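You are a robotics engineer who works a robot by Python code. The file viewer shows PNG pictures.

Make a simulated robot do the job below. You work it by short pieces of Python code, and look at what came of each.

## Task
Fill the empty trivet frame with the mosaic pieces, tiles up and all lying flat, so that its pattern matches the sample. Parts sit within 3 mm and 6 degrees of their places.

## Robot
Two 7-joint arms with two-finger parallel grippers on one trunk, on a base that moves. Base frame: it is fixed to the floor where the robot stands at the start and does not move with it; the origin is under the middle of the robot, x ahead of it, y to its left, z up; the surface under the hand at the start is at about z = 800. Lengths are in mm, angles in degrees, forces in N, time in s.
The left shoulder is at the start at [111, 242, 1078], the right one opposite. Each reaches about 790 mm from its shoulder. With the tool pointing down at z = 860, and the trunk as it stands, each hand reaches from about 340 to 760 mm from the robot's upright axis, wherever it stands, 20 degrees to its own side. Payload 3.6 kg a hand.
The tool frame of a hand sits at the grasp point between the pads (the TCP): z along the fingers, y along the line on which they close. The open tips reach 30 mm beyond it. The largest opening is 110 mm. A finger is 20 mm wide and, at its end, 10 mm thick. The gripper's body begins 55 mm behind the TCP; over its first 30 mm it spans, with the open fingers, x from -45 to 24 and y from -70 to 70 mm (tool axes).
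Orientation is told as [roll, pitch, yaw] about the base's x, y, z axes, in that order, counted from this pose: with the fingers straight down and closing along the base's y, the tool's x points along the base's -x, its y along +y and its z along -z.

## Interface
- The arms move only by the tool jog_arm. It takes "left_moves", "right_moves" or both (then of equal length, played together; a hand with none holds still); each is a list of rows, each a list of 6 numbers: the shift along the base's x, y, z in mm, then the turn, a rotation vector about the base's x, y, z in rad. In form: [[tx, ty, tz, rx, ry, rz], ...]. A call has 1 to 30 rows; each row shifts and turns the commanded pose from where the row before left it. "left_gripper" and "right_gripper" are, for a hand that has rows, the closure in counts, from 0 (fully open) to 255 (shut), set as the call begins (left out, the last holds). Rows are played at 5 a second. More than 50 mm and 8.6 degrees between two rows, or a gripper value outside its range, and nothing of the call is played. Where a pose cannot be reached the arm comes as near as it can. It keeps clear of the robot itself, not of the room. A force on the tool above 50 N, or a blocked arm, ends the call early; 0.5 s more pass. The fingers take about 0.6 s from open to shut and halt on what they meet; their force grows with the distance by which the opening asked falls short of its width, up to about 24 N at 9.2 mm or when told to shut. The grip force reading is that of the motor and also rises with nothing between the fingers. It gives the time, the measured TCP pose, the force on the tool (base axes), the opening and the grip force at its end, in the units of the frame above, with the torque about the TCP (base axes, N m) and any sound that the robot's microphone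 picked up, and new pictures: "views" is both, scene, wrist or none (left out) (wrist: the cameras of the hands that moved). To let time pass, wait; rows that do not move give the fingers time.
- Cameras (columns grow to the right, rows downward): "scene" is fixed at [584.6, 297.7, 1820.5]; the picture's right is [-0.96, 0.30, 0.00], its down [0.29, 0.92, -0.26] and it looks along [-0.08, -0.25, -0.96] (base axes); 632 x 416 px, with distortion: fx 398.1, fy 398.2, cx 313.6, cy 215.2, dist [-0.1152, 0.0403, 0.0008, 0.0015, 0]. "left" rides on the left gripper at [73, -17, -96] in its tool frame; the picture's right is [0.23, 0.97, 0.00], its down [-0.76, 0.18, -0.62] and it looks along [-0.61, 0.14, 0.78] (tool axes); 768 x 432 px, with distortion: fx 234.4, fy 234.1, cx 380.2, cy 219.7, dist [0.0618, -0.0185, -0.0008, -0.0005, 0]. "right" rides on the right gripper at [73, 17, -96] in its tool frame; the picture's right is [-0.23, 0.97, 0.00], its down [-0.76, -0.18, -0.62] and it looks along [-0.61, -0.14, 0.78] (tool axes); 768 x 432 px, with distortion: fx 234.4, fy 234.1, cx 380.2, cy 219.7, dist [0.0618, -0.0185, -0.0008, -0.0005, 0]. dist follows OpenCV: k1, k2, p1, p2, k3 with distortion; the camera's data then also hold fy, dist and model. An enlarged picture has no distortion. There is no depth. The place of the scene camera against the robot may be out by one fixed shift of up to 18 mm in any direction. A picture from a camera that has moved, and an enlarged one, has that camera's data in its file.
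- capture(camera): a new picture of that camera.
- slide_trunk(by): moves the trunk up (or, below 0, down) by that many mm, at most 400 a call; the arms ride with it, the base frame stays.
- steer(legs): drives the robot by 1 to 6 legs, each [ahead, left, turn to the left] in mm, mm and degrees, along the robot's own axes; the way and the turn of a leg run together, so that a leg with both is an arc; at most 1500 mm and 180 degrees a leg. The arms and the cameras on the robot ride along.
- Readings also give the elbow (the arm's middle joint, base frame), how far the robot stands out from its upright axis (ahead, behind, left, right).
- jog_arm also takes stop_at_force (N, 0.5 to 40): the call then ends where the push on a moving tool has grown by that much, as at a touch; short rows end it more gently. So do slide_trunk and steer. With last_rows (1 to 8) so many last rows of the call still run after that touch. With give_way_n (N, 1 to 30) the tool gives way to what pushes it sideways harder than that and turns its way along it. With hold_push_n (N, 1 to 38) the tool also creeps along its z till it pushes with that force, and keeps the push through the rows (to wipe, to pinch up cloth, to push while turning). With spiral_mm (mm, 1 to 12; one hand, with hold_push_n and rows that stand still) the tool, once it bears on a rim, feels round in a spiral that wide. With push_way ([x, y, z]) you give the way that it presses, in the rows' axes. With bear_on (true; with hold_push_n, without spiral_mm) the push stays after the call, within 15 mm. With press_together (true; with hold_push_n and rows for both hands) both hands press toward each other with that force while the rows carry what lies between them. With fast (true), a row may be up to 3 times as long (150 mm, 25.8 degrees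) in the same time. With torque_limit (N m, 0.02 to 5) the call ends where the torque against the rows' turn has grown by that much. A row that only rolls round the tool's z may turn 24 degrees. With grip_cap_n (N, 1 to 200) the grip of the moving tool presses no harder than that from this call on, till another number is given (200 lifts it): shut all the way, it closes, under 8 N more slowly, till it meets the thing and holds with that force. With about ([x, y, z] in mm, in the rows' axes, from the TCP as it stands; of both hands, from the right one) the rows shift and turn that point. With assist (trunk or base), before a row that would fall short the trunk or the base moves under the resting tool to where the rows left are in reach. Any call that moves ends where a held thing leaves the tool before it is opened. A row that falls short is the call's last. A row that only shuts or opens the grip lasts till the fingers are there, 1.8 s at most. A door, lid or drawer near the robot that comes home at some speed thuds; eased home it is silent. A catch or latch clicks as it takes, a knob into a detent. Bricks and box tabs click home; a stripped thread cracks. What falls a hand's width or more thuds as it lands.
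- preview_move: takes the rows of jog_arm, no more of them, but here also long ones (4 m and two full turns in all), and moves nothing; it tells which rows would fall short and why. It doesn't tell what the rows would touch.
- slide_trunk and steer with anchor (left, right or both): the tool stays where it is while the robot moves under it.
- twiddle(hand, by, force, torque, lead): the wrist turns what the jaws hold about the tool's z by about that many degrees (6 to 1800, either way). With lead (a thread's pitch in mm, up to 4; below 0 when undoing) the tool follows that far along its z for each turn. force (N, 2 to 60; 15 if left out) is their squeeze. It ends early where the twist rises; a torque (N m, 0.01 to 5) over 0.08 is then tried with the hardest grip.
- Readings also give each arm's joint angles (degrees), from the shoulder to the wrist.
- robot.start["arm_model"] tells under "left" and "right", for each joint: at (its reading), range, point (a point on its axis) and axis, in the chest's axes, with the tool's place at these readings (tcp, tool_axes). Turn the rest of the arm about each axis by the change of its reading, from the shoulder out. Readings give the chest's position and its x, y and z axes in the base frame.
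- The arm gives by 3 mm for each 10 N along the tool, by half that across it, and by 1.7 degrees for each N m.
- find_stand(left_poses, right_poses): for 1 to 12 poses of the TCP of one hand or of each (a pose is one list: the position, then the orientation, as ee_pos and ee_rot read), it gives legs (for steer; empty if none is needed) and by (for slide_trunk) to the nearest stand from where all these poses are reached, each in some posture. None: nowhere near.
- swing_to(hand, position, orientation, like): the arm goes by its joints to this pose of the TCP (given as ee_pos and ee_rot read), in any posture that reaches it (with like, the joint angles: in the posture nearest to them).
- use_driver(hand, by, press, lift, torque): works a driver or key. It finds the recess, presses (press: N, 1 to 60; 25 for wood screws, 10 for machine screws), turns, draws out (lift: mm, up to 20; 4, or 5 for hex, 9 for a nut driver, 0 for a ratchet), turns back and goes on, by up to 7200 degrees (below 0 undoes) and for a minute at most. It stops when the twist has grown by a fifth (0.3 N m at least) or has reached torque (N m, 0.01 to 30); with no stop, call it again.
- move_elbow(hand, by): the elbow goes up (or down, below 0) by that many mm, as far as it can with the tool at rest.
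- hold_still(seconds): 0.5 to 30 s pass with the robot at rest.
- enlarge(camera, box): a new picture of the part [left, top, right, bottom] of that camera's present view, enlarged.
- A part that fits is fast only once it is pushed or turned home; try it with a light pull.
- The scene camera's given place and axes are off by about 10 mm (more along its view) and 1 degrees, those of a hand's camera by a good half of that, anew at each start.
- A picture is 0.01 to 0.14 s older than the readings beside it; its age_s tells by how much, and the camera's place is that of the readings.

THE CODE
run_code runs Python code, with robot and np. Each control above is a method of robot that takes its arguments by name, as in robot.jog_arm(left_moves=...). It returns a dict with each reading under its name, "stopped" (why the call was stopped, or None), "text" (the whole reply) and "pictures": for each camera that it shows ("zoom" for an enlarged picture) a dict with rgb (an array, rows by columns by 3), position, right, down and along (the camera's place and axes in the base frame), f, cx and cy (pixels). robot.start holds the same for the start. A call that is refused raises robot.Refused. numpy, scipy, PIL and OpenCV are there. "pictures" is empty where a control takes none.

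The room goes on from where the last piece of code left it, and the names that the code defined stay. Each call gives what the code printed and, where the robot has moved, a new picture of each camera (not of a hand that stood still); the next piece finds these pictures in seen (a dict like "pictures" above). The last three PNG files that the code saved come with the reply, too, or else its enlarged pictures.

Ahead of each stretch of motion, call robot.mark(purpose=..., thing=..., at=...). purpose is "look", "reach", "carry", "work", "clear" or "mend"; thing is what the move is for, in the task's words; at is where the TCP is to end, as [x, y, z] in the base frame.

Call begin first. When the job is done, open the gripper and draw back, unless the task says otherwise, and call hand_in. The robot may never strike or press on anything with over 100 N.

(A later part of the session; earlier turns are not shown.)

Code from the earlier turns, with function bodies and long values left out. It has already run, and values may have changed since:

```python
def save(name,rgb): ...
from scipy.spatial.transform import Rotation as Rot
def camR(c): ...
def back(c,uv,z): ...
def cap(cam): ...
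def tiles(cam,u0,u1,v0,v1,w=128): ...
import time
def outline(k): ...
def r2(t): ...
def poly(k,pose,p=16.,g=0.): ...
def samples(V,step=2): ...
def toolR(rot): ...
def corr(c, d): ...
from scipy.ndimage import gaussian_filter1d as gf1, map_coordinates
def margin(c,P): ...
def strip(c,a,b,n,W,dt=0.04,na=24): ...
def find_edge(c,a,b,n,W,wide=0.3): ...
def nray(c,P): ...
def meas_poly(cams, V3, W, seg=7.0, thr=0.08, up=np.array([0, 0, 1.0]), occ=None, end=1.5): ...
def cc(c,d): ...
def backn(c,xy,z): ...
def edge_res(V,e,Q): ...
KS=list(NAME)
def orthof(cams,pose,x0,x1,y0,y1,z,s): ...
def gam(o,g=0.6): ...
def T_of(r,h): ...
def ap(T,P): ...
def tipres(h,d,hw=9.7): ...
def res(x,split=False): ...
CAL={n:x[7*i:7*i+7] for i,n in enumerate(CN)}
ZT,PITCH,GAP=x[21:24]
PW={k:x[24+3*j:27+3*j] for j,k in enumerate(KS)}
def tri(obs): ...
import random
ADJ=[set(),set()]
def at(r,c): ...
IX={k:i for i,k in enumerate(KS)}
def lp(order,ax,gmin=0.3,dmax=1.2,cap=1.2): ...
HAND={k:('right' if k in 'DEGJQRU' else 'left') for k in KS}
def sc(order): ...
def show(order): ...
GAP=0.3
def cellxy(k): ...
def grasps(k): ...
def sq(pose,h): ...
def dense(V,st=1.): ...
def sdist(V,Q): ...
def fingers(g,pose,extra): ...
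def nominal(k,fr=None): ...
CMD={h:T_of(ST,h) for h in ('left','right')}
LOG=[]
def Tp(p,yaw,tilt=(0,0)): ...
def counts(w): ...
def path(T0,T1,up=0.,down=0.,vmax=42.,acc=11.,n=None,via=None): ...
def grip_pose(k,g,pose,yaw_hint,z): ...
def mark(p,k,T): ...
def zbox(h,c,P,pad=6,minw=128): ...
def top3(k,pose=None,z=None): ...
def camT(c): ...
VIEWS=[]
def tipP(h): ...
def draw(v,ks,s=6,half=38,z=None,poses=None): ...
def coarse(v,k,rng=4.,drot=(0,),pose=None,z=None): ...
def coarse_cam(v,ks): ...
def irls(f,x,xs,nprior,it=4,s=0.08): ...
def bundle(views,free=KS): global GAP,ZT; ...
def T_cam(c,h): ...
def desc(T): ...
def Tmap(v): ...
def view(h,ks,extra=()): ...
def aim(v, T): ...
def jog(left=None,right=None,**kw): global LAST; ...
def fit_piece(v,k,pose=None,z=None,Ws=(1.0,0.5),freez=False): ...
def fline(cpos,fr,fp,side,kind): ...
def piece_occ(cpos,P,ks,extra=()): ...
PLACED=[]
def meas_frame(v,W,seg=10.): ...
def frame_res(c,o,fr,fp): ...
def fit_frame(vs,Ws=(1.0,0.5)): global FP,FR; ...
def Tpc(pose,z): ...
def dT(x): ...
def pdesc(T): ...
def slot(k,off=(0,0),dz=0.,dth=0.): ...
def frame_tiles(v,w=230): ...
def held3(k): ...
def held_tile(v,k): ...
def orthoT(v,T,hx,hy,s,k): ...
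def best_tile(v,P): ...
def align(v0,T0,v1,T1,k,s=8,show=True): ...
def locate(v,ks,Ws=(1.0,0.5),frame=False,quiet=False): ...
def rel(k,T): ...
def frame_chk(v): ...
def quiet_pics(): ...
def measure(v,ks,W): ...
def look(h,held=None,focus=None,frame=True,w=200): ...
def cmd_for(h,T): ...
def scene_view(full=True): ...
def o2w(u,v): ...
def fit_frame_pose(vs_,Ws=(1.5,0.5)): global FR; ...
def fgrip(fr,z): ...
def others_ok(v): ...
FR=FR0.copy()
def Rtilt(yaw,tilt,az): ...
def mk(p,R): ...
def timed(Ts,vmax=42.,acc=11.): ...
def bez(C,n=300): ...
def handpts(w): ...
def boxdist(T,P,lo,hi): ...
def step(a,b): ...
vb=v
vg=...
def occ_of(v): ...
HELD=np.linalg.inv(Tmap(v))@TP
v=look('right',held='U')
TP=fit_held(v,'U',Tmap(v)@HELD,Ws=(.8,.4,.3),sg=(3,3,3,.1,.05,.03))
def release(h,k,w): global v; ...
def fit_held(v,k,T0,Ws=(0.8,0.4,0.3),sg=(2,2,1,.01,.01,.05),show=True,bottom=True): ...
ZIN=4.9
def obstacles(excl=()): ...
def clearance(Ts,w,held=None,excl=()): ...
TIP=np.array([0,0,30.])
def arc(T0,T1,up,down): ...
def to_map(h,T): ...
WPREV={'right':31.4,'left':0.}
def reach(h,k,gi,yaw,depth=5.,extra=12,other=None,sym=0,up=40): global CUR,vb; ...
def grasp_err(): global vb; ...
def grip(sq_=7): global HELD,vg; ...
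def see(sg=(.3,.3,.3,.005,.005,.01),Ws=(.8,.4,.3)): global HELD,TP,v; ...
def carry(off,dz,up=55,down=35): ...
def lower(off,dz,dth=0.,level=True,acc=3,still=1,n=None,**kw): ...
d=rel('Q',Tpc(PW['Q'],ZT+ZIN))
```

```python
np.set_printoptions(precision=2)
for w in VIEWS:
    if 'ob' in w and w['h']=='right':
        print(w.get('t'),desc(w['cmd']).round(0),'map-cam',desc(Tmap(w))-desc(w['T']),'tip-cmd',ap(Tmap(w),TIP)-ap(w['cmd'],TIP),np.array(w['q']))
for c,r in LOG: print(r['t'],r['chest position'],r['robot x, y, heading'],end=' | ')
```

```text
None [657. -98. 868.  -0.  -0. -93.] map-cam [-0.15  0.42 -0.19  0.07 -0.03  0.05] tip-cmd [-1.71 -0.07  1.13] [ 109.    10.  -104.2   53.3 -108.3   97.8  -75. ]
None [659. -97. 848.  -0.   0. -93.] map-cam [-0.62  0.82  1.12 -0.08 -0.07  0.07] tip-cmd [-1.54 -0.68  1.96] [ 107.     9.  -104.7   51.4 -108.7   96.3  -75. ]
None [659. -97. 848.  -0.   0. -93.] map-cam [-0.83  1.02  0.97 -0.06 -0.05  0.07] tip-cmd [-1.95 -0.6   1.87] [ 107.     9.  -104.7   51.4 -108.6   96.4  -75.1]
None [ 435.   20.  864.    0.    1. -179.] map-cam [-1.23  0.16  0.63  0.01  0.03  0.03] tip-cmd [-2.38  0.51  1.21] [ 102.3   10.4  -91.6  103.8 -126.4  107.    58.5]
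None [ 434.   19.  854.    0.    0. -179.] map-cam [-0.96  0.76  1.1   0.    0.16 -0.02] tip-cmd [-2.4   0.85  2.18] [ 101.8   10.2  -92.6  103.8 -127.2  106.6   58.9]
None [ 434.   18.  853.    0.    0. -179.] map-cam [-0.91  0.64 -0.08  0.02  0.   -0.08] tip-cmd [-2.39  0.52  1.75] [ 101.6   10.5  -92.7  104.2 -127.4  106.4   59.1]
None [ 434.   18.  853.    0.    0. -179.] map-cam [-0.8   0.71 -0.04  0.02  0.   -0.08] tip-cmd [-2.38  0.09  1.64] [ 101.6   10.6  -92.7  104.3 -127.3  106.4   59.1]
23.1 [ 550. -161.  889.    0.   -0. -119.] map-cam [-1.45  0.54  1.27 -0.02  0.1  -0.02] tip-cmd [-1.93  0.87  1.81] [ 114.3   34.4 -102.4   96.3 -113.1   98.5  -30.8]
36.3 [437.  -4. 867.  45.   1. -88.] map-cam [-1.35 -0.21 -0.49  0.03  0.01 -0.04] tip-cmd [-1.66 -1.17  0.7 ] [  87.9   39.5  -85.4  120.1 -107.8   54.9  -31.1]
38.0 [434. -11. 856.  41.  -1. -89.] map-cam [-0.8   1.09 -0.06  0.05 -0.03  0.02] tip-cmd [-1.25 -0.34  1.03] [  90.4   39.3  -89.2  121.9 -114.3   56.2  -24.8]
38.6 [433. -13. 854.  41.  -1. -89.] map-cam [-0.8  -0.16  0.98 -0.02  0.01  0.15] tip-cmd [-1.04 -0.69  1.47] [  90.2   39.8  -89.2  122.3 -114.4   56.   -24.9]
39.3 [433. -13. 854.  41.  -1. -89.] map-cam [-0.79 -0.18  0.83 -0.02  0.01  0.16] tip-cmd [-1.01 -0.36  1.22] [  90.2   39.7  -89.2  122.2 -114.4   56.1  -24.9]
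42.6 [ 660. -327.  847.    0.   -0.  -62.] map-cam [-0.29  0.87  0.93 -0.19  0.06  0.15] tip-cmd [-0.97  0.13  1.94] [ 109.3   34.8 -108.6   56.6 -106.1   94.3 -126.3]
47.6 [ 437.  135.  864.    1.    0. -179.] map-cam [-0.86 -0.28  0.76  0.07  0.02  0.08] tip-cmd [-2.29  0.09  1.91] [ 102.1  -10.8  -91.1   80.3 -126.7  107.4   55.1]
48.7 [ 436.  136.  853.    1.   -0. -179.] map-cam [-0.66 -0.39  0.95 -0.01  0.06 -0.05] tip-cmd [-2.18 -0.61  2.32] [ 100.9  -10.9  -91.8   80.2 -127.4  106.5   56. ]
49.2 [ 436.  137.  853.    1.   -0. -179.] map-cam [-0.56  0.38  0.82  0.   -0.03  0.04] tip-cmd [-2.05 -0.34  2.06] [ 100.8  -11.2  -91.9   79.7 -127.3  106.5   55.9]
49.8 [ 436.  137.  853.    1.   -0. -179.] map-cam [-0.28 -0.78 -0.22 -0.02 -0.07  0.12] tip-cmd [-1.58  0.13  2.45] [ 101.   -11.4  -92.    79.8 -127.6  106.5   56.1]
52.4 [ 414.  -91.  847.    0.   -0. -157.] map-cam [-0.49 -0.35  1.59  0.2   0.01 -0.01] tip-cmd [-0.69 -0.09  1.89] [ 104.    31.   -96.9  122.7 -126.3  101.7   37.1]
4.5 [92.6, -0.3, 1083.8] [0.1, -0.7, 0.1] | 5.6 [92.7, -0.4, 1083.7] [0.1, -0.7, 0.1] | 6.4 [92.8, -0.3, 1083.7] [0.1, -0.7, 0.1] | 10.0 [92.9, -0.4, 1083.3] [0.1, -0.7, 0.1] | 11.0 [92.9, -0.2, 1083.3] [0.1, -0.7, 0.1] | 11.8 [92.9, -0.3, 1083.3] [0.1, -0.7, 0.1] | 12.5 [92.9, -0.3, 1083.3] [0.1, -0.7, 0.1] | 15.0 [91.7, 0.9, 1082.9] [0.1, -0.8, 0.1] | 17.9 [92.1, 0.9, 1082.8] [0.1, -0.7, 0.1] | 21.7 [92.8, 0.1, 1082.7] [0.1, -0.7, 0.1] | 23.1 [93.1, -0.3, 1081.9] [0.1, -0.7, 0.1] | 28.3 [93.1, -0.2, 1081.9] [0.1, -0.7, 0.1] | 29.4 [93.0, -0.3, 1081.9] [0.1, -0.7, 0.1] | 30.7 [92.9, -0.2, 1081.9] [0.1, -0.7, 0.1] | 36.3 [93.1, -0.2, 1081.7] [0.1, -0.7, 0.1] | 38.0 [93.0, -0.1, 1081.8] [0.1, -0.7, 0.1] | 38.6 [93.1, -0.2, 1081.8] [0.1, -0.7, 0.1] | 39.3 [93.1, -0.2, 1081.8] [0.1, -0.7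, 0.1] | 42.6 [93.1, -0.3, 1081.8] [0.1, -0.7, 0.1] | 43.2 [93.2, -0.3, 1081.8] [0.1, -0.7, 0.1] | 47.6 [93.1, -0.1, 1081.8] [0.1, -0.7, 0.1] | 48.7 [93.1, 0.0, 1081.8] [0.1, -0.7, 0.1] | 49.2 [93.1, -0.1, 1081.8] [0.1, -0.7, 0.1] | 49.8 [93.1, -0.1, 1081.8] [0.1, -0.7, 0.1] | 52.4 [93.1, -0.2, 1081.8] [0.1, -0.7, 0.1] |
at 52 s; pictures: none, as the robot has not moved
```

```python
from scipy.special import erfc
WG=0.45
NB=[[{k:[j for i,j in ADJ[a] if i==k] for k in KS},{k:[i for i,j in ADJ[a] if j==k] for k in KS}] for a in (0,1)]  # [axis][0: minus side,1: plus side]
def topo(a):
    out=[]
    while len(out)<21: out+= [k for k in KS if k not in out and all(j=='#' or j in out for j in NB[a][0][k])]
    return out
TOPO=[topo(0),topo(1)]
rng=np.random.default_rng(1); NZ=rng.normal(size=(21,12))*0.3; NZ=np.c_[NZ,-NZ]
def sim(order,a,state,tg,detail=False):
    d={k:np.full((1,NZ.shape[1]),x) for k,x in state.items()}; cost=0; cl={}
    for k in order:
        lo=-4.5; hi=4.5
        for j in NB[a][0][k]:
            if j=='#': lo=np.maximum(lo,-WG)
            elif j in d: lo=np.maximum(lo,d[j]-.55)
        for j in NB[a][1][k]:
            if j=='#': hi=np.minimum(hi,WG)
            elif j in d: hi=np.minimum(hi,d[j]+.55)
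        c=(hi-lo)/2; cost=cost+np.where(c>0,erfc(c/0.5/1.414),1-2*c)+0.002*tg[k]**2; cl[k]=np.mean(c)
        lim=[{},{}]
        for s,sg,T_ in ((0,-1,TOPO[a]),(1,1,TOPO[a][::-1])):
            for i in T_:
                if i in d or i==k: lim[s][i]=min([WG if j=='#' else lim[s][j]+.55 for j in NB[a][s][i] if j=='#' or j in lim[s]]+[9])
        cost=cost+0.05*np.maximum(np.maximum(tg[k]-lim[1][k],-lim[0][k]-tg[k]),0)
        d[k]=np.clip(tg[k]+NZ[IX[k]],-lim[0][k],lim[1][k])
        for s,T_ in ((0,TOPO[a][::-1]),(1,TOPO[a])):
            act={k}
            for i in T_:
                if i in act:
                    for j in NB[a][s][i]:
                        if j in d: d[j]=np.minimum(d[j],d[i]+.55) if s==0 else np.maximum(d[j],d[i]-.55); act.add(j)
    for k in d: cost=cost+0.5*np.maximum(np.abs(d[k])-1.3,0)**2
    return (cost.mean(-1),cl,{k:x.mean() for k,x in d.items()}) if detail else cost.mean(-1)
GRID=np.arange(-2.4,2.41,.2)[:,None]
def opt(order,a,state,tg,sweeps=2):
    tg=dict(tg)
    for s in range(sweeps):
        for k in order:
            tg[k]=GRID; c=sim(order,a,state,tg); tg[k]=float(GRID[c.argmin(),0])
    return c.min(),tg
def state(a): return {k:float(rel(k,Tpc(PW[k],ZT+ZIN))[a]) for k in PLACED}
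def plan(order,tgs=None,sweeps=3,show=True):
    out=[opt(order,a,state(a),tgs[a] if tgs else {k:0. for k in KS},sweeps) for a in (0,1)]
    if show:
        det=[sim(order,a,state(a),out[a][1],True) for a in (0,1)]
        print(order,round(out[0][0],2),round(out[1][0],2),' '.join('%s(%.1f,%.1f|c %.1f,%.1f)'%(k,out[0][1][k],out[1][1][k],det[0][1][k],det[1][1][k]) for k in order))
    return out[0][0]+out[1][0],[out[0][1],out[1][1]]
def nsw(o): return sum(HAND[a]!=HAND[b] for a,b in zip(o,o[1:]))
t=time.time(); RES=[]
for o in ['RJSTLKNPOMHIFDGEABC','RJDGEKSABLTCINPFOMH','RJTSLKNPOMHIFCBGEDA']:
    c,tg=plan(o); RES.append((c+0.04*nsw(o),o,tg))
print(time.time()-t)
```

```text
RJSTLKNPOMHIFDGEABC 0.21 1.79 R(1.8,0.0|c 2.7,2.8) J(1.4,0.4|c 1.6,2.5) S(0.0,1.0|c 1.4,2.5) T(0.0,0.0|c 2.5,1.2) L(0.0,-1.6|c 1.7,2.7) K(0.0,0.0|c 1.8,1.5) N(0.0,1.8|c 2.5,1.7) P(0.0,1.2|c 2.4,2.5) O(0.0,-0.4|c 2.4,1.1) M(0.0,0.4|c 2.5,1.3) H(-1.2,0.0|c 2.4,0.8) I(-1.2,-0.6|c 2.6,0.7) F(-1.2,0.0|c 2.9,0.8) D(-1.2,0.6|c 2.2,2.5) G(-1.2,1.2|c 2.6,0.8) E(-1.2,0.0|c 3.1,1.0) A(0.0,0.4|c 1.0,0.5) B(0.4,0.6|c 1.0,0.5) C(0.0,0.0|c 1.0,0.5)
RJDGEKSABLTCINPFOMH 1.35 0.23 R(0.4,0.0|c 2.7,2.8) J(-0.8,0.0|c 2.3,2.5) D(-0.2,0.0|c 2.9,2.5) G(0.0,1.0|c 4.5,2.5) E(-0.8,-1.8|c 2.5,3.0) K(0.2,0.0|c 0.8,2.5) S(-0.2,1.0|c 0.4,2.5) A(0.0,0.0|c 0.5,1.4) B(0.4,1.2|c 0.8,1.6) L(1.0,0.6|c 0.6,2.5) T(0.0,0.0|c 2.5,1.2) C(0.0,-0.4|c 2.5,1.0) I(1.0,-0.4|c 2.5,2.5) N(-1.0,1.2|c 2.5,2.8) P(-1.0,1.2|c 2.5,2.5) F(1.0,-1.0|c 2.7,1.1) O(-1.0,-0.4|c 1.2,1.1) M(-1.0,-1.0|c 1.4,1.2) H(0.0,0.0|c 1.1,1.2)
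RJTSLKNPOMHIFCBGEDA 0.26 1.17 R(1.8,0.8|c 2.7,2.8) J(1.4,0.4|c 1.6,2.5) T(0.0,-1.0|c 2.5,2.7) S(0.0,0.0|c 1.4,1.2) L(0.0,-1.6|c 1.7,2.7) K(0.0,0.0|c 1.8,1.5) N(0.0,1.8|c 2.5,1.7) P(0.0,1.2|c 2.4,2.1) O(0.0,-0.4|c 2.4,1.1) M(0.0,0.6|c 2.5,1.3) H(-1.2,1.4|c 2.4,0.7) I(-1.2,-0.4|c 2.6,0.8) F(-1.2,2.0|c 2.9,1.4) C(-1.0,0.0|c 1.0,1.5) B(0.4,-1.2|c 0.9,1.6) G(-1.2,-1.0|c 2.4,1.8) E(-1.2,-1.2|c 1.3,0.3) D(-1.2,0.4|c 2.6,1.0) A(0.0,0.0|c 1.0,1.0)
0.399334192276001
at 52 s; pictures: none, as the robot has not moved
```

```python
def anneal(o,tg,secs,fixed=1,Tm=0.03,sw=0.04):
    c,tg=plan(o,tg,show=False); c+=sw*nsw(o); best=(c,o,tg); t=time.time()
    while time.time()-t<secs:
        l=list(o); t2=[dict(x) for x in tg]
        if random.random()<0.7 and len(l)-fixed>1:
            i=random.randrange(fixed,len(l)); m=random.choice([1,1,1,2,3]); seg=l[i:i+m]; del l[i:i+m]; j=random.randrange(fixed,len(l)+1); l[j:j]=seg
        else:
            for a in (0,1):
                s=random.gauss(0,.8)
                for k in random.sample(l,random.randrange(1,len(l)+1)): t2[a][k]=float(np.clip(t2[a][k]+s+random.gauss(0,.3),-2.4,2.4))
        l=''.join(l); c2,t2=plan(l,t2,sweeps=2,show=False); c2+=sw*nsw(l)
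        if c2<c-Tm*(1-(time.time()-t)/secs)*np.log(random.random()):
            c,o,tg=c2,l,t2
            if c<best[0]: best=(c,o,tg)
    return best
RES2=[]
for c,o,tg in RES:
    b=anneal(o,tg,35); RES2.append(b); print(round(b[0],2),nsw(b[1])); plan(b[1],b[2])
```

```text
1.42 3
RSOTCALGDEJBKNPMHFI 0.61 0.69 R(2.0,0.0|c 2.7,2.8) S(0.0,1.0|c 1.5,2.5) O(2.0,-0.4|c 2.5,2.5) T(0.0,1.2|c 2.5,1.2) C(-0.6,-0.8|c 2.5,2.5) A(0.4,-1.8|c 2.5,2.5) L(-1.4,-2.0|c 1.5,4.5) G(-0.4,-1.8|c 1.4,4.5) D(1.0,0.0|c 2.7,1.3) E(-0.8,1.2|c 1.0,1.5) J(-1.2,0.4|c 1.2,1.5) B(0.4,1.0|c 0.7,1.0) K(1.2,0.0|c 0.8,1.7) N(-1.0,1.4|c 2.5,1.5) P(0.0,1.0|c 1.5,1.3) M(-1.6,0.2|c 1.5,1.2) H(-1.6,1.2|c 1.1,0.7) F(1.0,0.8|c 1.0,1.2) I(0.0,0.0|c 1.2,0.6)
0.67 3
RSAEJDGBCTKPIOMNFHL 0.34 0.21 R(2.0,0.0|c 2.7,2.8) S(0.0,1.0|c 1.5,2.5) A(0.4,-1.8|c 2.5,2.5) E(-1.2,-1.8|c 2.7,1.6) J(-1.2,0.4|c 1.5,2.5) D(0.6,0.4|c 1.2,1.4) G(-0.2,0.8|c 1.9,1.6) B(0.4,1.2|c 0.9,1.6) C(0.4,-0.4|c 2.5,1.0) T(0.0,0.0|c 2.5,1.2) K(1.6,1.0|c 0.9,2.7) P(-1.0,1.8|c 2.4,2.5) I(1.0,-0.4|c 2.7,2.5) O(-1.0,-0.4|c 1.2,1.4) M(-1.2,-1.0|c 1.4,1.5) N(-1.0,-1.2|c 2.5,1.6) F(1.0,-1.0|c 1.3,1.2) H(0.0,-1.2|c 1.2,1.2) L(0.0,0.0|c 1.2,1.3)
1.19 5
RJSTLKNPOEHMIFCBGDA 0.62 0.37 R(1.8,0.0|c 2.7,2.8) J(1.4,0.4|c 1.6,2.5) S(0.0,1.0|c 1.4,2.5) T(0.0,0.0|c 2.5,1.2) L(-1.2,-1.6|c 1.7,2.7) K(-1.6,0.0|c 1.8,1.5) N(0.0,1.2|c 2.5,1.7) P(-1.0,1.2|c 2.4,2.5) O(-1.0,-0.4|c 2.7,1.1) E(-0.8,2.4|c 4.5,4.5) H(1.4,1.4|c 2.5,2.9) M(0.0,1.6|c 1.7,1.2) I(-1.4,-0.4|c 2.5,1.3) F(-1.6,1.2|c 1.8,1.4) C(-1.0,0.0|c 1.2,1.1) B(0.0,-1.0|c 0.8,1.2) G(-1.0,-1.4|c 0.7,1.3) D(-1.2,0.4|c 3.0,1.2) A(0.0,0.0|c 0.9,0.9)
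at 52 s; pictures: none, as the robot has not moved
```

```python
RES3=[]
for o in ['RSAEJDGBCTKPIOMNFHL','REASJDGBCTKPIOMNFHL','RJEDGASBCTKPIOMNFHL','RSTABCEJDGKPIOMNFHL']:
    b=anneal(o,RES2[1][2],28,Tm=0.012,sw=0.06); RES3.append(b); print(round(b[0],2),nsw(b[1])); plan(b[1],b[2])
```

```text
0.71 3
RSATPJDEGBCIFOMKNLH 0.33 0.21 R(2.0,0.0|c 2.7,2.8) S(0.0,1.0|c 1.5,2.5) A(0.4,-1.8|c 2.5,2.5) T(0.0,0.0|c 2.5,1.2) P(-1.0,1.8|c 2.4,2.5) J(-1.2,0.4|c 1.5,2.5) D(0.6,0.4|c 1.2,1.4) E(-1.2,-1.6|c 2.7,1.6) G(-0.2,0.8|c 1.9,1.5) B(0.4,1.2|c 0.9,1.6) C(0.0,-0.4|c 2.5,1.0) I(1.0,-0.4|c 2.5,2.5) F(1.0,-1.0|c 2.7,1.1) O(-1.0,-0.4|c 1.2,1.4) M(-1.0,-1.0|c 1.4,1.6) K(1.6,1.0|c 0.9,2.7) N(-1.0,-1.2|c 2.5,1.6) L(0.0,0.8|c 1.2,1.3) H(0.0,0.0|c 1.2,1.2)
0.72 3
RASJEDGBCTPIOMNKFLH 0.34 0.2 R(2.0,0.0|c 2.7,2.8) A(0.4,-1.8|c 2.5,2.5) S(0.0,1.0|c 1.5,2.5) J(-1.2,0.4|c 1.5,2.5) E(-1.2,-1.8|c 2.7,1.6) D(0.6,0.4|c 1.2,1.4) G(-0.2,0.8|c 1.9,1.6) B(0.4,1.2|c 0.9,1.6) C(0.4,-0.4|c 2.5,1.0) T(0.0,0.0|c 2.5,1.2) P(-1.0,1.8|c 2.4,2.5) I(1.0,-0.4|c 2.7,2.5) O(-1.0,-0.4|c 1.2,1.4) M(-1.2,-1.0|c 1.4,1.5) N(-1.0,-1.2|c 2.5,1.6) K(1.6,1.0|c 0.9,2.7) F(1.0,-1.0|c 1.3,1.2) L(0.0,0.8|c 1.2,1.3) H(0.0,0.0|c 1.2,1.2)
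0.97 3
RSADEGJBTCKIPOFMNLH 0.58 0.21 R(0.6,0.0|c 2.7,2.8) S(0.0,1.0|c 0.8,2.5) A(0.0,-1.8|c 2.5,2.5) D(1.2,0.4|c 2.5,1.4) E(-1.2,-1.6|c 2.7,1.6) G(-0.2,0.8|c 1.9,1.5) J(-1.2,0.4|c 0.7,2.5) B(0.4,1.2|c 0.9,1.6) T(0.0,0.0|c 2.5,1.2) C(0.0,-0.4|c 2.5,1.0) K(1.6,1.0|c 0.9,2.7) I(1.0,-0.4|c 2.5,2.5) P(-1.0,1.8|c 2.4,2.5) O(-1.0,-0.4|c 1.2,1.4) F(1.0,-1.0|c 2.7,1.1) M(-1.0,-1.0|c 1.4,1.6) N(-1.0,-1.2|c 2.5,1.6) L(0.0,0.8|c 1.2,1.3) H(0.0,0.0|c 1.2,1.2)
0.77 3
RSAJDGEBCTIFKPOMNLH 0.41 0.19 R(2.0,0.0|c 2.7,2.8) S(0.0,1.0|c 1.5,2.5) A(0.4,-1.8|c 2.5,2.5) J(-1.2,0.4|c 1.5,2.5) D(1.0,0.0|c 1.2,1.4) G(-0.4,1.0|c 2.7,2.5) E(-1.0,1.0|c 1.0,1.6) B(0.4,1.2|c 1.0,2.7) C(0.0,-0.4|c 2.5,1.0) T(0.0,0.0|c 2.5,1.2) I(1.0,-0.4|c 2.5,2.5) F(1.0,-1.0|c 2.7,1.1) K(1.6,1.0|c 0.8,2.7) P(-1.0,1.8|c 2.4,2.5) O(-1.0,-0.4|c 1.2,1.4) M(-1.0,-1.0|c 1.4,1.6) N(-1.0,-1.2|c 2.5,1.6) L(0.0,1.0|c 1.2,1.3) H(0.0,0.0|c 1.2,1.4)
at 52 s; pictures: none, as the robot has not moved
```

```python
def sim(order,a,state,tg,detail=False):
    d={k:np.full((1,NZ.shape[1]),x) for k,x in state.items()}; cost=0; cl={}
    for k in order:
        lo=-4.5; hi=4.5
        for j in NB[a][0][k]:
            if j=='#': lo=np.maximum(lo,-WG)
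            elif j in d: lo=np.maximum(lo,d[j]-.5)
        for j in NB[a][1][k]:
            if j=='#': hi=np.minimum(hi,WG)
            elif j in d: hi=np.minimum(hi,d[j]+.5)
        c=(hi-lo)/2; cost=cost+np.where(c>0,erfc(c/0.5/1.414),1-2*c)+0.002*tg[k]**2; cl[k]=np.mean(c)
        lim=[{},{}]
        for s,T_ in ((0,TOPO[a]),(1,TOPO[a][::-1])):
            for i in T_:
                if i in d or i==k: lim[s][i]=min([WG if j=='#' else lim[s][j]+.5 for j in NB[a][s][i] if j=='#' or j in lim[s]]+[9])
        cost=cost+0.05*np.maximum(np.maximum(tg[k]-lim[1][k],-lim[0][k]-tg[k]),0)
        d[k]=np.clip(tg[k]+NZ[IX[k]],-lim[0][k],lim[1][k])
        for s,T_ in ((0,TOPO[a][::-1]),(1,TOPO[a])):
            act={k}
            for i in T_:
                if i in act:
                    for j in NB[a][s][i]:
                        if j in d:
                            n=np.minimum(d[j],d[i]+.5) if s==0 else np.maximum(d[j],d[i]-.5); cost=cost+0.012*(n-d[j])**2; d[j]=n; act.add(j)
    for k in d: cost=cost+0.5*np.maximum(np.abs(d[k])-1.3,0)**2
    return (cost.mean(-1),cl,{k:x.mean() for k,x in d.items()}) if detail else cost.mean(-1)
b=anneal('RSAJDEGBCTPIFOMKNLH',RES3[0][2],25,fixed=4,Tm=0.008,sw=0.08); ORDER=b[1]; c,TGS=plan(ORDER,b[2])
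np.set_printoptions(precision=3)
grip(); carry((2.0,-1.0),16.5)
```

```text
RSAJDEGBCTPIFOMHKNL 0.45 0.42 R(1.4,0.4|c 2.7,2.7) S(-0.4,1.0|c 1.2,2.7) A(0.4,-1.6|c 2.5,2.5) J(-1.0,0.4|c 1.8,2.5) D(0.8,0.4|c 1.1,1.3) E(-1.2,-1.0|c 2.7,1.7) G(-0.4,0.8|c 1.9,1.2) B(0.4,1.2|c 0.9,1.8) C(0.4,-0.6|c 2.5,0.9) T(-0.4,1.0|c 2.5,1.2) P(-1.0,1.6|c 2.4,3.0) I(1.0,-0.4|c 2.6,2.5) F(1.0,-1.0|c 2.7,1.1) O(-1.0,-0.4|c 1.1,1.3) M(-1.6,-1.0|c 1.3,1.4) H(1.2,-1.2|c 1.0,1.1) K(1.4,1.0|c 1.2,2.7) N(0.0,-1.0|c 1.1,1.7) L(0.0,0.0|c 1.1,1.2)
right t 53.5 n 1 cmd [ 413.67  -90.83  847.15    0.15   -0.05 -157.  ] F [-0.4, -0.7, 2.0] w 30.9 grip 14.1
NOTE None {'left_mean force': [-0.19, 0.1, 0.11], 'right_mean force': [-0.14, -0.23, 0.32]}
held R moved [-0.01 -1.08 -2.06] [ 1.96  1.5  -1.46] {0: (9, -0.02), 1: (5, 0.5), 2: (6, -0.08), 3: (5, 0.0), 5: (2, 0.03), 104: (2, 0.65)}
tip in piece [-1.56  1.71 -3.15] [-1.6  0. ]
clearance (4.2, 'Q')
right t 56.6 n 13 cmd [448.65 110.54 870.37  -1.76  -1.53 -87.07] F [0.7, -0.2, -1.1] w 30.9 grip 14.8
right n 96 med 0.025 tool [447.02 108.77 871.4   -1.81  -1.53 -86.81] -cmd [-1.63 -1.77  1.03 -0.05  0.    0.26]
  marks HOQU 7
held R moved [-0.14  0.02  0.01] [0.04 0.08 0.32] {0: (9, -0.0), 1: (5, 0.01), 2: (6, -0.0), 4: (1, -0.29), 5: (2, 0.01)}
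frame {(0, 0): (13, 0.02), (0, 1): (12, 0.01), (2, 0): (5, 0.01)}
AT R [ 1.81 -2.9  15.83  0.13  0.04  0.43] tips over rest top 11.71
at 57 s; pictures: scene, right, f.png
```

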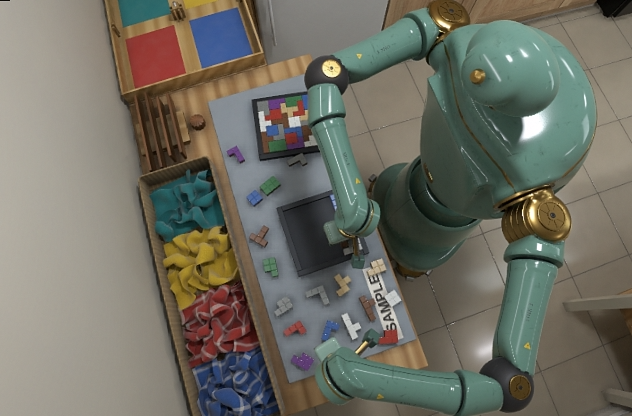

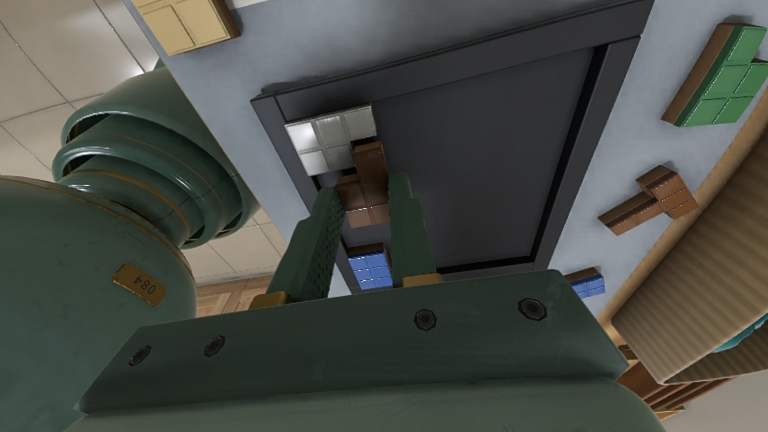

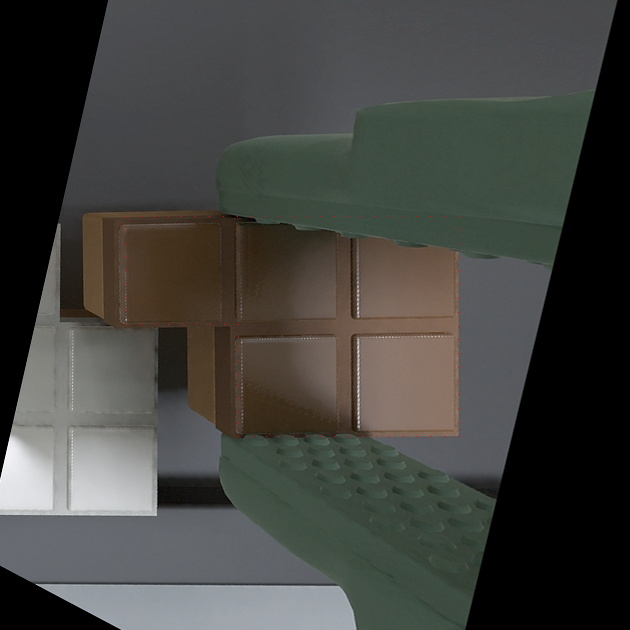

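```python
from scipy.ndimage import grey_opening
def find_edge(c,a,b,n,W,wide=0.3):
    t,im=strip(c,a,b,n,W+1.0); m=im.mean(0); mo=grey_opening(m,size=(13,1)); pr=np.log(mo+12)
    g=np.linalg.norm(gf1(pr,wide/0.04,axis=0,order=1),axis=1)
    ok=np.abs(t)<=W; i=np.argmax(g*ok)
    if not(ok[i-1] and ok[i+1]): return None
    g2=np.linalg.norm(gf1(m,0.12/0.04,axis=0,order=1),axis=1)
    lo=max(i-7,1); j=lo+np.argmax(g2[lo:i+8])
    den=g2[j-1]-2*g2[j]+g2[j+1]; off=np.clip(0.5*(g2[j-1]-g2[j+1])/den,-1,1) if den<0 else 0
    return t[j]+off*0.04, g[i]*wide/0.04*2.5
locate(vb,'GU',Ws=(.7,.4),frame=True); Tb=fit_held(vb,'R',Tpc(PW['R'],ZT),Ws=(.5,.3))
Tc=camT(corr(vb['c'],vb['d'])); D=np.linalg.inv(camT(vg['c']))@Tc; vg['d']=np.r_[D[:3,3],Rot.from_matrix(D[:3,:3]).as_rotvec(),CAL['right'][6]]
Tg=align(vb,Tpc(PW['R'],ZT),vg,Tpc(PW['R'],ZT),'R'); Tg2=fit_held(vg,'R',Tg,Ws=(.4,.3),sg=(.3,.3,.3,.004,.004,.004))
HELD=np.linalg.inv(Tmap(vg))@Tg; print('tip',ap(np.linalg.inv(HELD),TIP),desc(np.linalg.inv(HELD)))
TP=fit_held(v,'R',Tmap(v)@HELD,Ws=(.4,.3),sg=(.3,.3,.3,.004,.004,.004)); print(rel('R',Tmap(v)@HELD),rel('R',TP))
save('f.png',np.hstack([gam(orthoT(a,T,32,32,8,'R'),.7) for a,T in ((vb,Tpc(PW['R'],ZT)),(vg,Tg),(v,TP))]))
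```

```text
right n 60 med 0.01 tool [ 412.93  -90.95  848.98   -0.1     0.03 -156.53] -cmd [-0.74 -0.12  1.83 -0.25  0.08  0.47]
held R moved [ 0.06 -0.28 -0.2 ] [-0.01 -0.    0.03] {0: (12, -0.0), 1: (15, -0.01), 2: (6, 0.01), 3: (5, 0.0), 4: (6, -0.01), 5: (12, -0.0), 102: (3, -0.0), 104: (2, -0.02)}
align R [414.62 -92.31 825.06   0.12  -0.87 -66.59] moved [0.95 1.69 1.21] [ 0.85 -0.24  0.26] ncc 0.632
held R moved [ 0.14 -0.31 -0.18] [ 0.06 -0.03 -0.01] {0: (9, -0.0), 1: (1, -0.25), 2: (6, -0.02), 3: (5, 0.0), 4: (6, 0.02), 5: (2, -0.02), 102: (3, -0.33), 104: (2, -0.31)}
tip [-1.91  -1.139 -6.053] [ -1.83  -0.66  23.94  -0.91   0.16 -89.94]
held R moved [ 0.17 -0.2  -0.03] [0.07 0.01 0.06] {0: (9, -0.0), 1: (5, 0.15), 2: (1, -0.08), 3: (5, 0.0), 4: (2, 0.0), 5: (2, -0.01), 104: (2, -0.33)}
[ 2.08  0.09 18.76 -0.89 -1.64  1.7 ] [ 2.26 -0.11 18.74 -0.82 -1.63  1.76]
at 57 s; pictures: f.png
```

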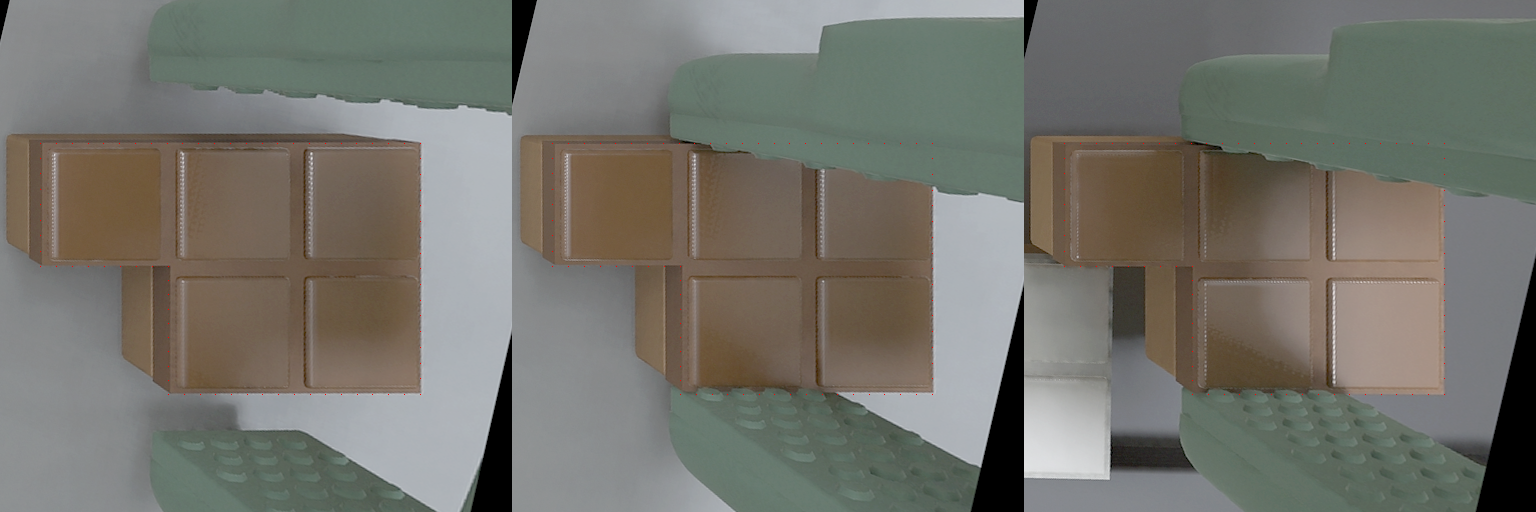

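```python
def fit_held(v,k,T0,Ws=(0.5,0.4,0.3),sg=(2,2,1,.01,.01,.05),show=True,bottom=True,starts=((0,0),)):
    global QUAL
    oc0=occ_of(v); V=poly(k,[0,0,0],16,GAP); V3=held3(k); c=best_tile(v,ap(T0,np.r_[V3,V3-[0,0,13]]))
    def oc(c,b):
        m=np.array([b[0]+b[1],b[0]+b[1],b[2]+b[3],b[2]+b[3]])/2; return oc0(c,m+(b-m)*0.6)
    dd=np.roll(V,-1,0)-V; N=np.c_[dd[:,1],-dd[:,0]]/np.linalg.norm(dd,axis=1)[:,None]; nb=[j for j in v.get('placed',[]) if j!=k]; best=None
    for st in starts:
        x=np.r_[st,0,0,0,0.]
        for W in Ws:
            T=T0@dT(x); Ti0=np.linalg.inv(T); cp=ap(Ti0,c['position']); tn=((cp[:2]-V)*N).sum(1)/(cp[2]+13)
            def ocb(c,b):
                if not bottom: return True
                q=ap(Ti0,b[[0,2]]); Q=np.concatenate([(q+(cp-q)*t/(cp[2]+13))[:,:2] for t in (0,3,6,9,13.5)])
                if sdist(V,Q).min()<1.0: return True
                if b[0,2]<ZT+1.5:
                    u=np.abs(((b+(c['position']-b)*((ZT+1.5-b[:,2])/(c['position'][2]-b[:,2]))[:,None])[:,:2]-FR[:2])@r2(FR[2])).max(1)
                    if ((u>80)&(u<100)).any(): return True
                return oc0(c,b) or piece_occ(c['position'],b,nb)
            o=meas_poly([c],ap(T,V3),W,seg=2.5,occ=oc,up=T[:3,2],end=0.8)
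            ob=meas_poly([c],ap(T,V3-[0,0,12.6]),W+.25,seg=2.5,occ=ocb,up=T[:3,2],end=2,thr=0.2); ob=ob[tn[ob[:,0].astype(int)]>0.17]
            z=np.r_[np.zeros(len(o)),np.full(len(ob),-13.)]; off=np.r_[np.zeros(len(o)),np.interp(tn[ob[:,0].astype(int)],[.15,.3,.45,1.2],[-.12,-.18,-.24,-.25])]
            t_=tn[o[:,0].astype(int)]; wt=np.r_[np.where((t_>0.003)&(t_<0.1),0.2,1),np.full(len(ob),0.7)]
            o=np.r_[o,ob]; D=np.c_[o[:,1:3]*c['f0']/c['f'],np.ones(len(o))]@camR(c)
            def f(x):
                Ti=np.linalg.inv(T0@dT(x)); p=ap(Ti,c['position']); d=D@Ti[:3,:3].T; Q=p+d*((z-p[2])/d[:,2])[:,None]
                return np.r_[(edge_res(V,o[:,0],Q[:,:2])-off)*wt,x/np.array(sg)*0.08]
            x=irls(f,x,np.r_[1,1,1,.01,.01,.01],6,s=0.15 if W==Ws[0] else 0.05)
        rr=f(x); score=np.exp(-(rr[:-6]/0.08)**2)@wt-((rr[-6:]/0.08)**2).sum()*0.5
        if best is None or score>best[0]: best=(score,x,rr[:-6]/wt,o[:,0]+100*(z<0),wt,np.abs(rr[-6:]/0.08).max())
    score,x,r,E,wt,pm=best; QUAL=(round(float((np.abs(r[wt>.5])<0.1).mean()),2),round(float(pm),1))
    if show: print('held',k,'moved',x[:3].round(2),np.degrees(x[3:]).round(2),'q',QUAL,{int(e):(int((E==e).sum()),round(float(np.median(r[E==e])),2)) for e in np.unique(E)})
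    return T0@dT(x)
def seat():
    global HELD
    h,k,g=CUR['h'],CUR['k'],CUR['g']; ax=g['ax']
    A=Tmap(vg); T0=Tpc(PW[k],ZT+0.15); y=A[:3,1]; a=T0[:3,ax]*np.sign(T0[:3,ax]@y); pv=ap(T0,[*g['g'],-2.5])
    Rr=Rot.from_rotvec(np.cross(a,y)*[.5,.5,1]).as_matrix(); T0=mk(pv+Rr@(T0[:3,3]-pv),Rr@T0[:3,:3]); T0[:3,3]+=y*((ap(A,TIP)-pv)@y)
    sg=np.r_[1.2,1.2,.5,.006,.006,.006]; sg[ax]=.3; sg[3+ax]=.012; e=np.eye(2)[1-ax]
    T=fit_held(vg,k,T0,sg=sg,starts=[e*s for s in (-1.5,-1,-.5,0,.5,1,1.5)]); HELD=np.linalg.inv(A)@T
    print('tip in piece',ap(np.linalg.inv(HELD),TIP).round(2),g['g'],desc(np.linalg.inv(HELD))[3:]); save('g.png',orthoT(vg,T,36,36,7,k))
seat()
TP=fit_held(v,'R',Tmap(v)@HELD,Ws=(.4,.3),sg=(.3,.3,.3,.004,.004,.004)); print(rel('R',Tmap(v)@HELD),rel('R',TP))
save('f.png',orthoT(v,TP,36,36,7,'R'))
```

```text
held R moved [ 0.06  0.61 -0.46] [-0.11 -0.07  0.01] q (1.0, 0.9) {0: (9, -0.0), 1: (6, -0.02), 2: (6, 0.01), 3: (6, 0.0), 4: (6, -0.01), 5: (2, -0.0), 102: (5, -0.01), 104: (4, -0.02)}
tip in piece [-1.67  0.03 -4.56] [-1.6  0. ] [  0.04   0.03 -90.01]
held R moved [-0.01  0.01  0.03] [ 0.02 -0.02  0.  ] q (0.96, 0.1) {0: (9, -0.0), 1: (1, 0.4), 3: (5, -0.0), 4: (2, -0.0), 5: (2, 0.0), 102: (5, 0.01), 104: (4, -0.01)}
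[ 1.92 -1.03 17.27 -1.85 -1.56  1.74] [ 1.91 -1.02 17.31 -1.83 -1.58  1.75]
at 57 s; pictures: g.png, f.png
```

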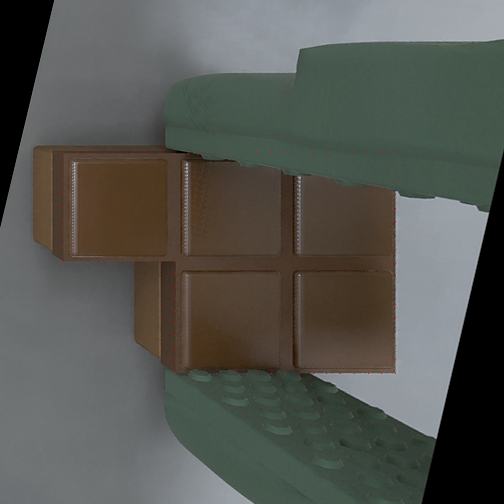

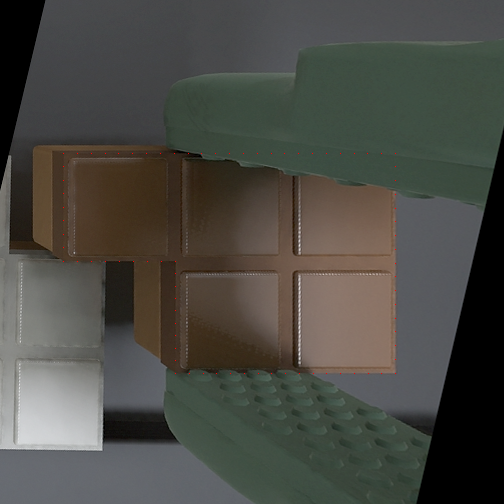

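```python
def grip(sq_=7):
    global HELD,vg
    h,k,g=CUR['h'],CUR['k'],CUR['g']
    r=jog(**{h:[[0.]*6],h+'_gripper':counts(g['w']-sq_)}); WPREV[h]=g['w']; assert abs(r[h+'_gripper_width']-g['w']+1)<1.5 and r[h+'_finger_force']>8
    vg=view(h,'',[np.r_[top3(k),top3(k)-[0,0,13]]]); Tc=camT(corr(vb['c'],vb['d'])); D=np.linalg.inv(camT(vg['c']))@Tc
    vg['d']=np.r_[D[:3,3],Rot.from_matrix(D[:3,:3]).as_rotvec(),CAL[h][6]]; seat(); assert QUAL[0]>0.7 and QUAL[1]<2.5
def gaps(k,T):
    out={}; V=held3(k)
    for Vk in (ap(T,V)[:,:2],ap(T,V-[0,0,13])[:,:2])[(1 if T[2,3]-ZT-ZIN>9 else 0):]:
        for j in PLACED:
            if j==k: continue
            Vj=poly(j,PW[j],16,GAP); d=min(sdist(Vj,dense(Vk,2)).min(),sdist(Vk,dense(Vj,2)).min())
            if d<4: out[j]=min(out.get(j,9),round(float(d),2))
        u=(Vk-FR[:2])@r2(FR[2])
        for n,d in (('far',80.15-u[:,0].max()),('near',80.15+u[:,0].min()),('left',80.15-u[:,1].max()),('right',80.15+u[:,1].min())):
            if d<4: out[n]=min(out.get(n,9),round(float(d),2))
    return out
HELD=np.linalg.inv(Tmap(v))@TP
p=fit_piece(v,'Q',Ws=(.5,.3)); print(rel('Q',Tpc(p[0],p[1])),p[2:],gaps('R',TP))
lower((1.4,0.4),0.4); print(gaps('R',TP))
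```

```text
[-0.55  0.21  0.   -0.    0.    0.05] (31, np.float64(0.02)) {'Q': 2.14}
right t 57.9 n 6 cmd [448.8  111.19 853.53   0.08   0.04 -88.82] F [0.0, 0.4, -0.3] w 30.9 grip 14.7
right n 59 med 0.025 tool [447.73 109.7  855.19  -0.07  -0.11 -88.3 ] -cmd [-1.07 -1.49  1.66 -0.15 -0.15  0.52]
  marks HQ 6
held R moved [0.11 0.5  0.32] [-0.65  0.    0.27] q (0.96, 2.3) {0: (9, 0.02), 1: (2, -0.04), 2: (6, 0.06), 3: (6, -0.0), 5: (2, -0.0)}
frame {(0, 0): (9, 0.02), (0, 1): (9, -0.0), (2, 0): (4, 0.0)}
AT R [ 2.15  1.14  1.35 -0.74 -0.18  0.52] tips over rest top -3.62
{'Q': -0.19}
at 58 s; pictures: scene, right, f.png
```

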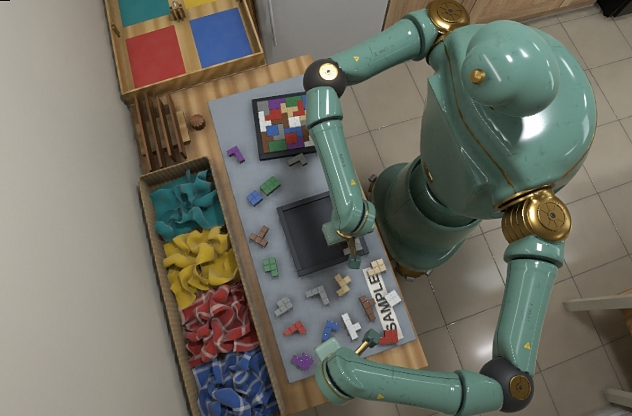

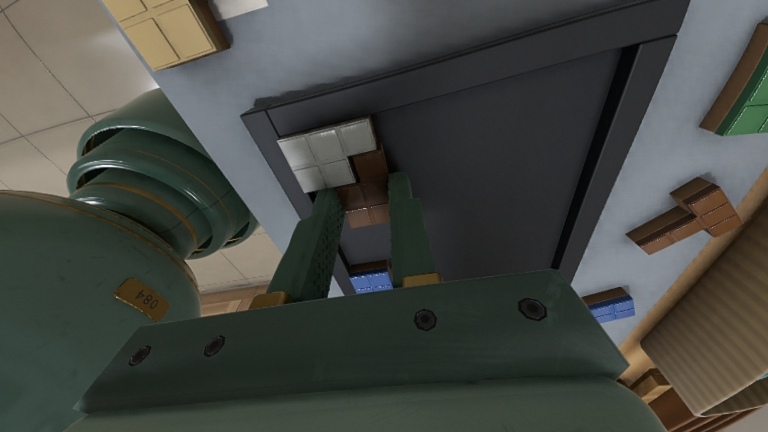

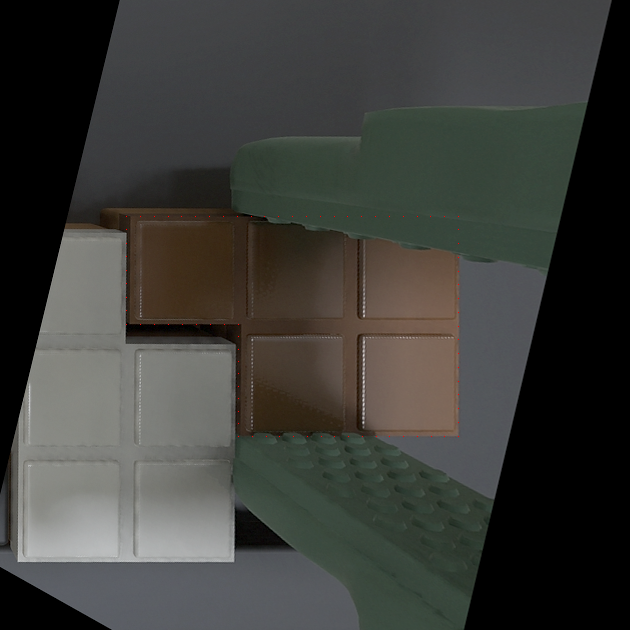

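```python
def fit_grid(v,k,T0,R=1.0,rot=2.0,self_held=False):
    cams=[cc(c,v['d']) for c in v['tiles']]; oc=occ_of(v); cpw=cams[0]['position']; cp=ap(np.linalg.inv(T0),cpw); S=[]
    V=poly(k,[0,0,0],16,GAP)
    for a,b in zip(V,np.roll(V,-1,0)):
        L=np.linalg.norm(b-a); d=(b-a)/L; ts=np.linspace(1.2,L-1.2,int(round((L-2.4)/4))+1)
        S+=[(a+d*t0,a+d*t1,np.array([d[1],-d[0]]),1) for t0,t1 in zip(ts,ts[1:])]
    for c in cellxy(k):
        for n in np.array([[1.,0],[0,1],[-1,0],[0,-1]]):
            d=n[::-1]; tn=(cp[:2]-c-7*n)@n/cp[2]; u=6.95+max(-tn-.3,0)*0.2
            S+=[(c+n*u+d*t0,c+n*u+d*t1,n,0) for t0,t1 in ((-5.5,0),(0,5.5))]
    E=[];P=[];N=[];K_=[]; Wd=R+np.radians(rot)*30+.4
    for a,b,n,kind in S:
        A,B=ap(T0,[[*a,0],[*b,0]]); n3=T0[:3,:3]@np.r_[n,0]; box=np.array([A+n3*.8,A-n3*.8,B+n3*.8,B-n3*.8])
        if ((box-cpw)@cams[0]['along']).min()<20: continue
        ms=[c['f'] if margin(c,box)>4 else 0 for c in cams]; i=int(np.argmax(ms))
        if ms[i]==0 or oc(None,box) or (not self_held and piece_occ(cpw,box,[],v.get('held',[]))): continue
        t,im=strip(cams[i],A,B,n3,Wd,na=16); g=np.linalg.norm(gf1(np.log(im.mean(0)+12),0.09/0.04,axis=0,order=1),axis=1)/0.04
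        E.append(np.log1p(g/0.25)); P.append((a+b)/2); N.append(n); K_.append(kind)
    if len(E)<12: return None
    E,P,N,K_=map(np.array,(E,P,N,K_)); lever=P[:,0]*N[:,1]-P[:,1]*N[:,0]
    if min((np.abs(N[K_==1,a])>.5).sum() for a in (0,1))<2: return None
    def search(E,w,x0,R,rot,st,rs):
        best=(-1e9,)
        for th in x0[2]+np.radians(np.arange(-rot,rot+1e-6,rs)):
            s=0; x=[]
            for a in (0,1):
                m=np.abs(N[:,a])>.5; ds=x0[a]+np.arange(-R,R+1e-6,st); tt=(N[m,a][:,None]*ds[None]+lever[m][:,None]*th-t[0])/0.04
                i0=np.clip(np.floor(tt).astype(int),0,len(t)-2); fr=np.clip(tt-i0,0,1); Em=E[m]
                sc_=w[m]@(np.take_along_axis(Em,i0,1)*(1-fr)+np.take_along_axis(Em,i0+1,1)*fr); s+=sc_.max(); x.append(ds[sc_.argmax()])
            if s>best[0]: best=(s,np.r_[x,th])
        return best[1]
    x1=search(gf1(E,1.5,axis=1),np.where(K_==1,.6,1.),np.zeros(3),R,rot,.05,.15)
    x2=search(E,np.where(K_==1,1.,.15),x1,.2,.4,.02,.05)
    return T0@Tpc(x2,0),x1,x2,int((K_==1).sum())/sum(s[3] for s in S)
seat(); TP=Tmap(v)@HELD; print(rel('R',TP))
for a,k,T,sh in ((v,'R',TP,True),(v,'Q',Tpc(PW['Q'],ZT+ZIN),False),(vb,'R',Tpc(PW['R'],ZT),False),(vb,'U',Tpc(PW['U'],ZT+ZIN),False),(vg,'R',Tmap(vg)@HELD,True)):
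    o=fit_grid(a,k,T,self_held=sh); print(k,o[1]*[1,1,57.3],o[2]*[1,1,57.3],o[3])
```

```text
held R moved [ 0.06  0.61 -0.46] [-0.11 -0.07  0.01] q (1.0, 0.9) {0: (9, -0.0), 1: (6, -0.02), 2: (6, 0.01), 3: (6, 0.0), 4: (6, -0.01), 5: (2, -0.0), 102: (5, -0.01), 104: (4, -0.02)}
tip in piece [-1.67  0.03 -4.56] [-1.6  0. ] [  0.04   0.03 -90.01]
[ 2.05  0.63  1.   -0.11 -0.14  0.25]
R [0.1  0.05 0.25] [0.04 0.03 0.15] 0.5294117647058824
Q [-0.1  -0.15  0.1 ] [-0.14 -0.21  0.1 ] 0.7647058823529411
R [ 0.1 -0.3  0.1] [ 0.1  -0.14  0.05] 1.0
U [ 0.05 -0.05  0.1 ] [ 0.01 -0.01  0.05] 1.0
R [-0.15 -0.1  -0.35] [0.01 0.02 0.05] 0.5294117647058824
at 58 s; pictures: g.png
```

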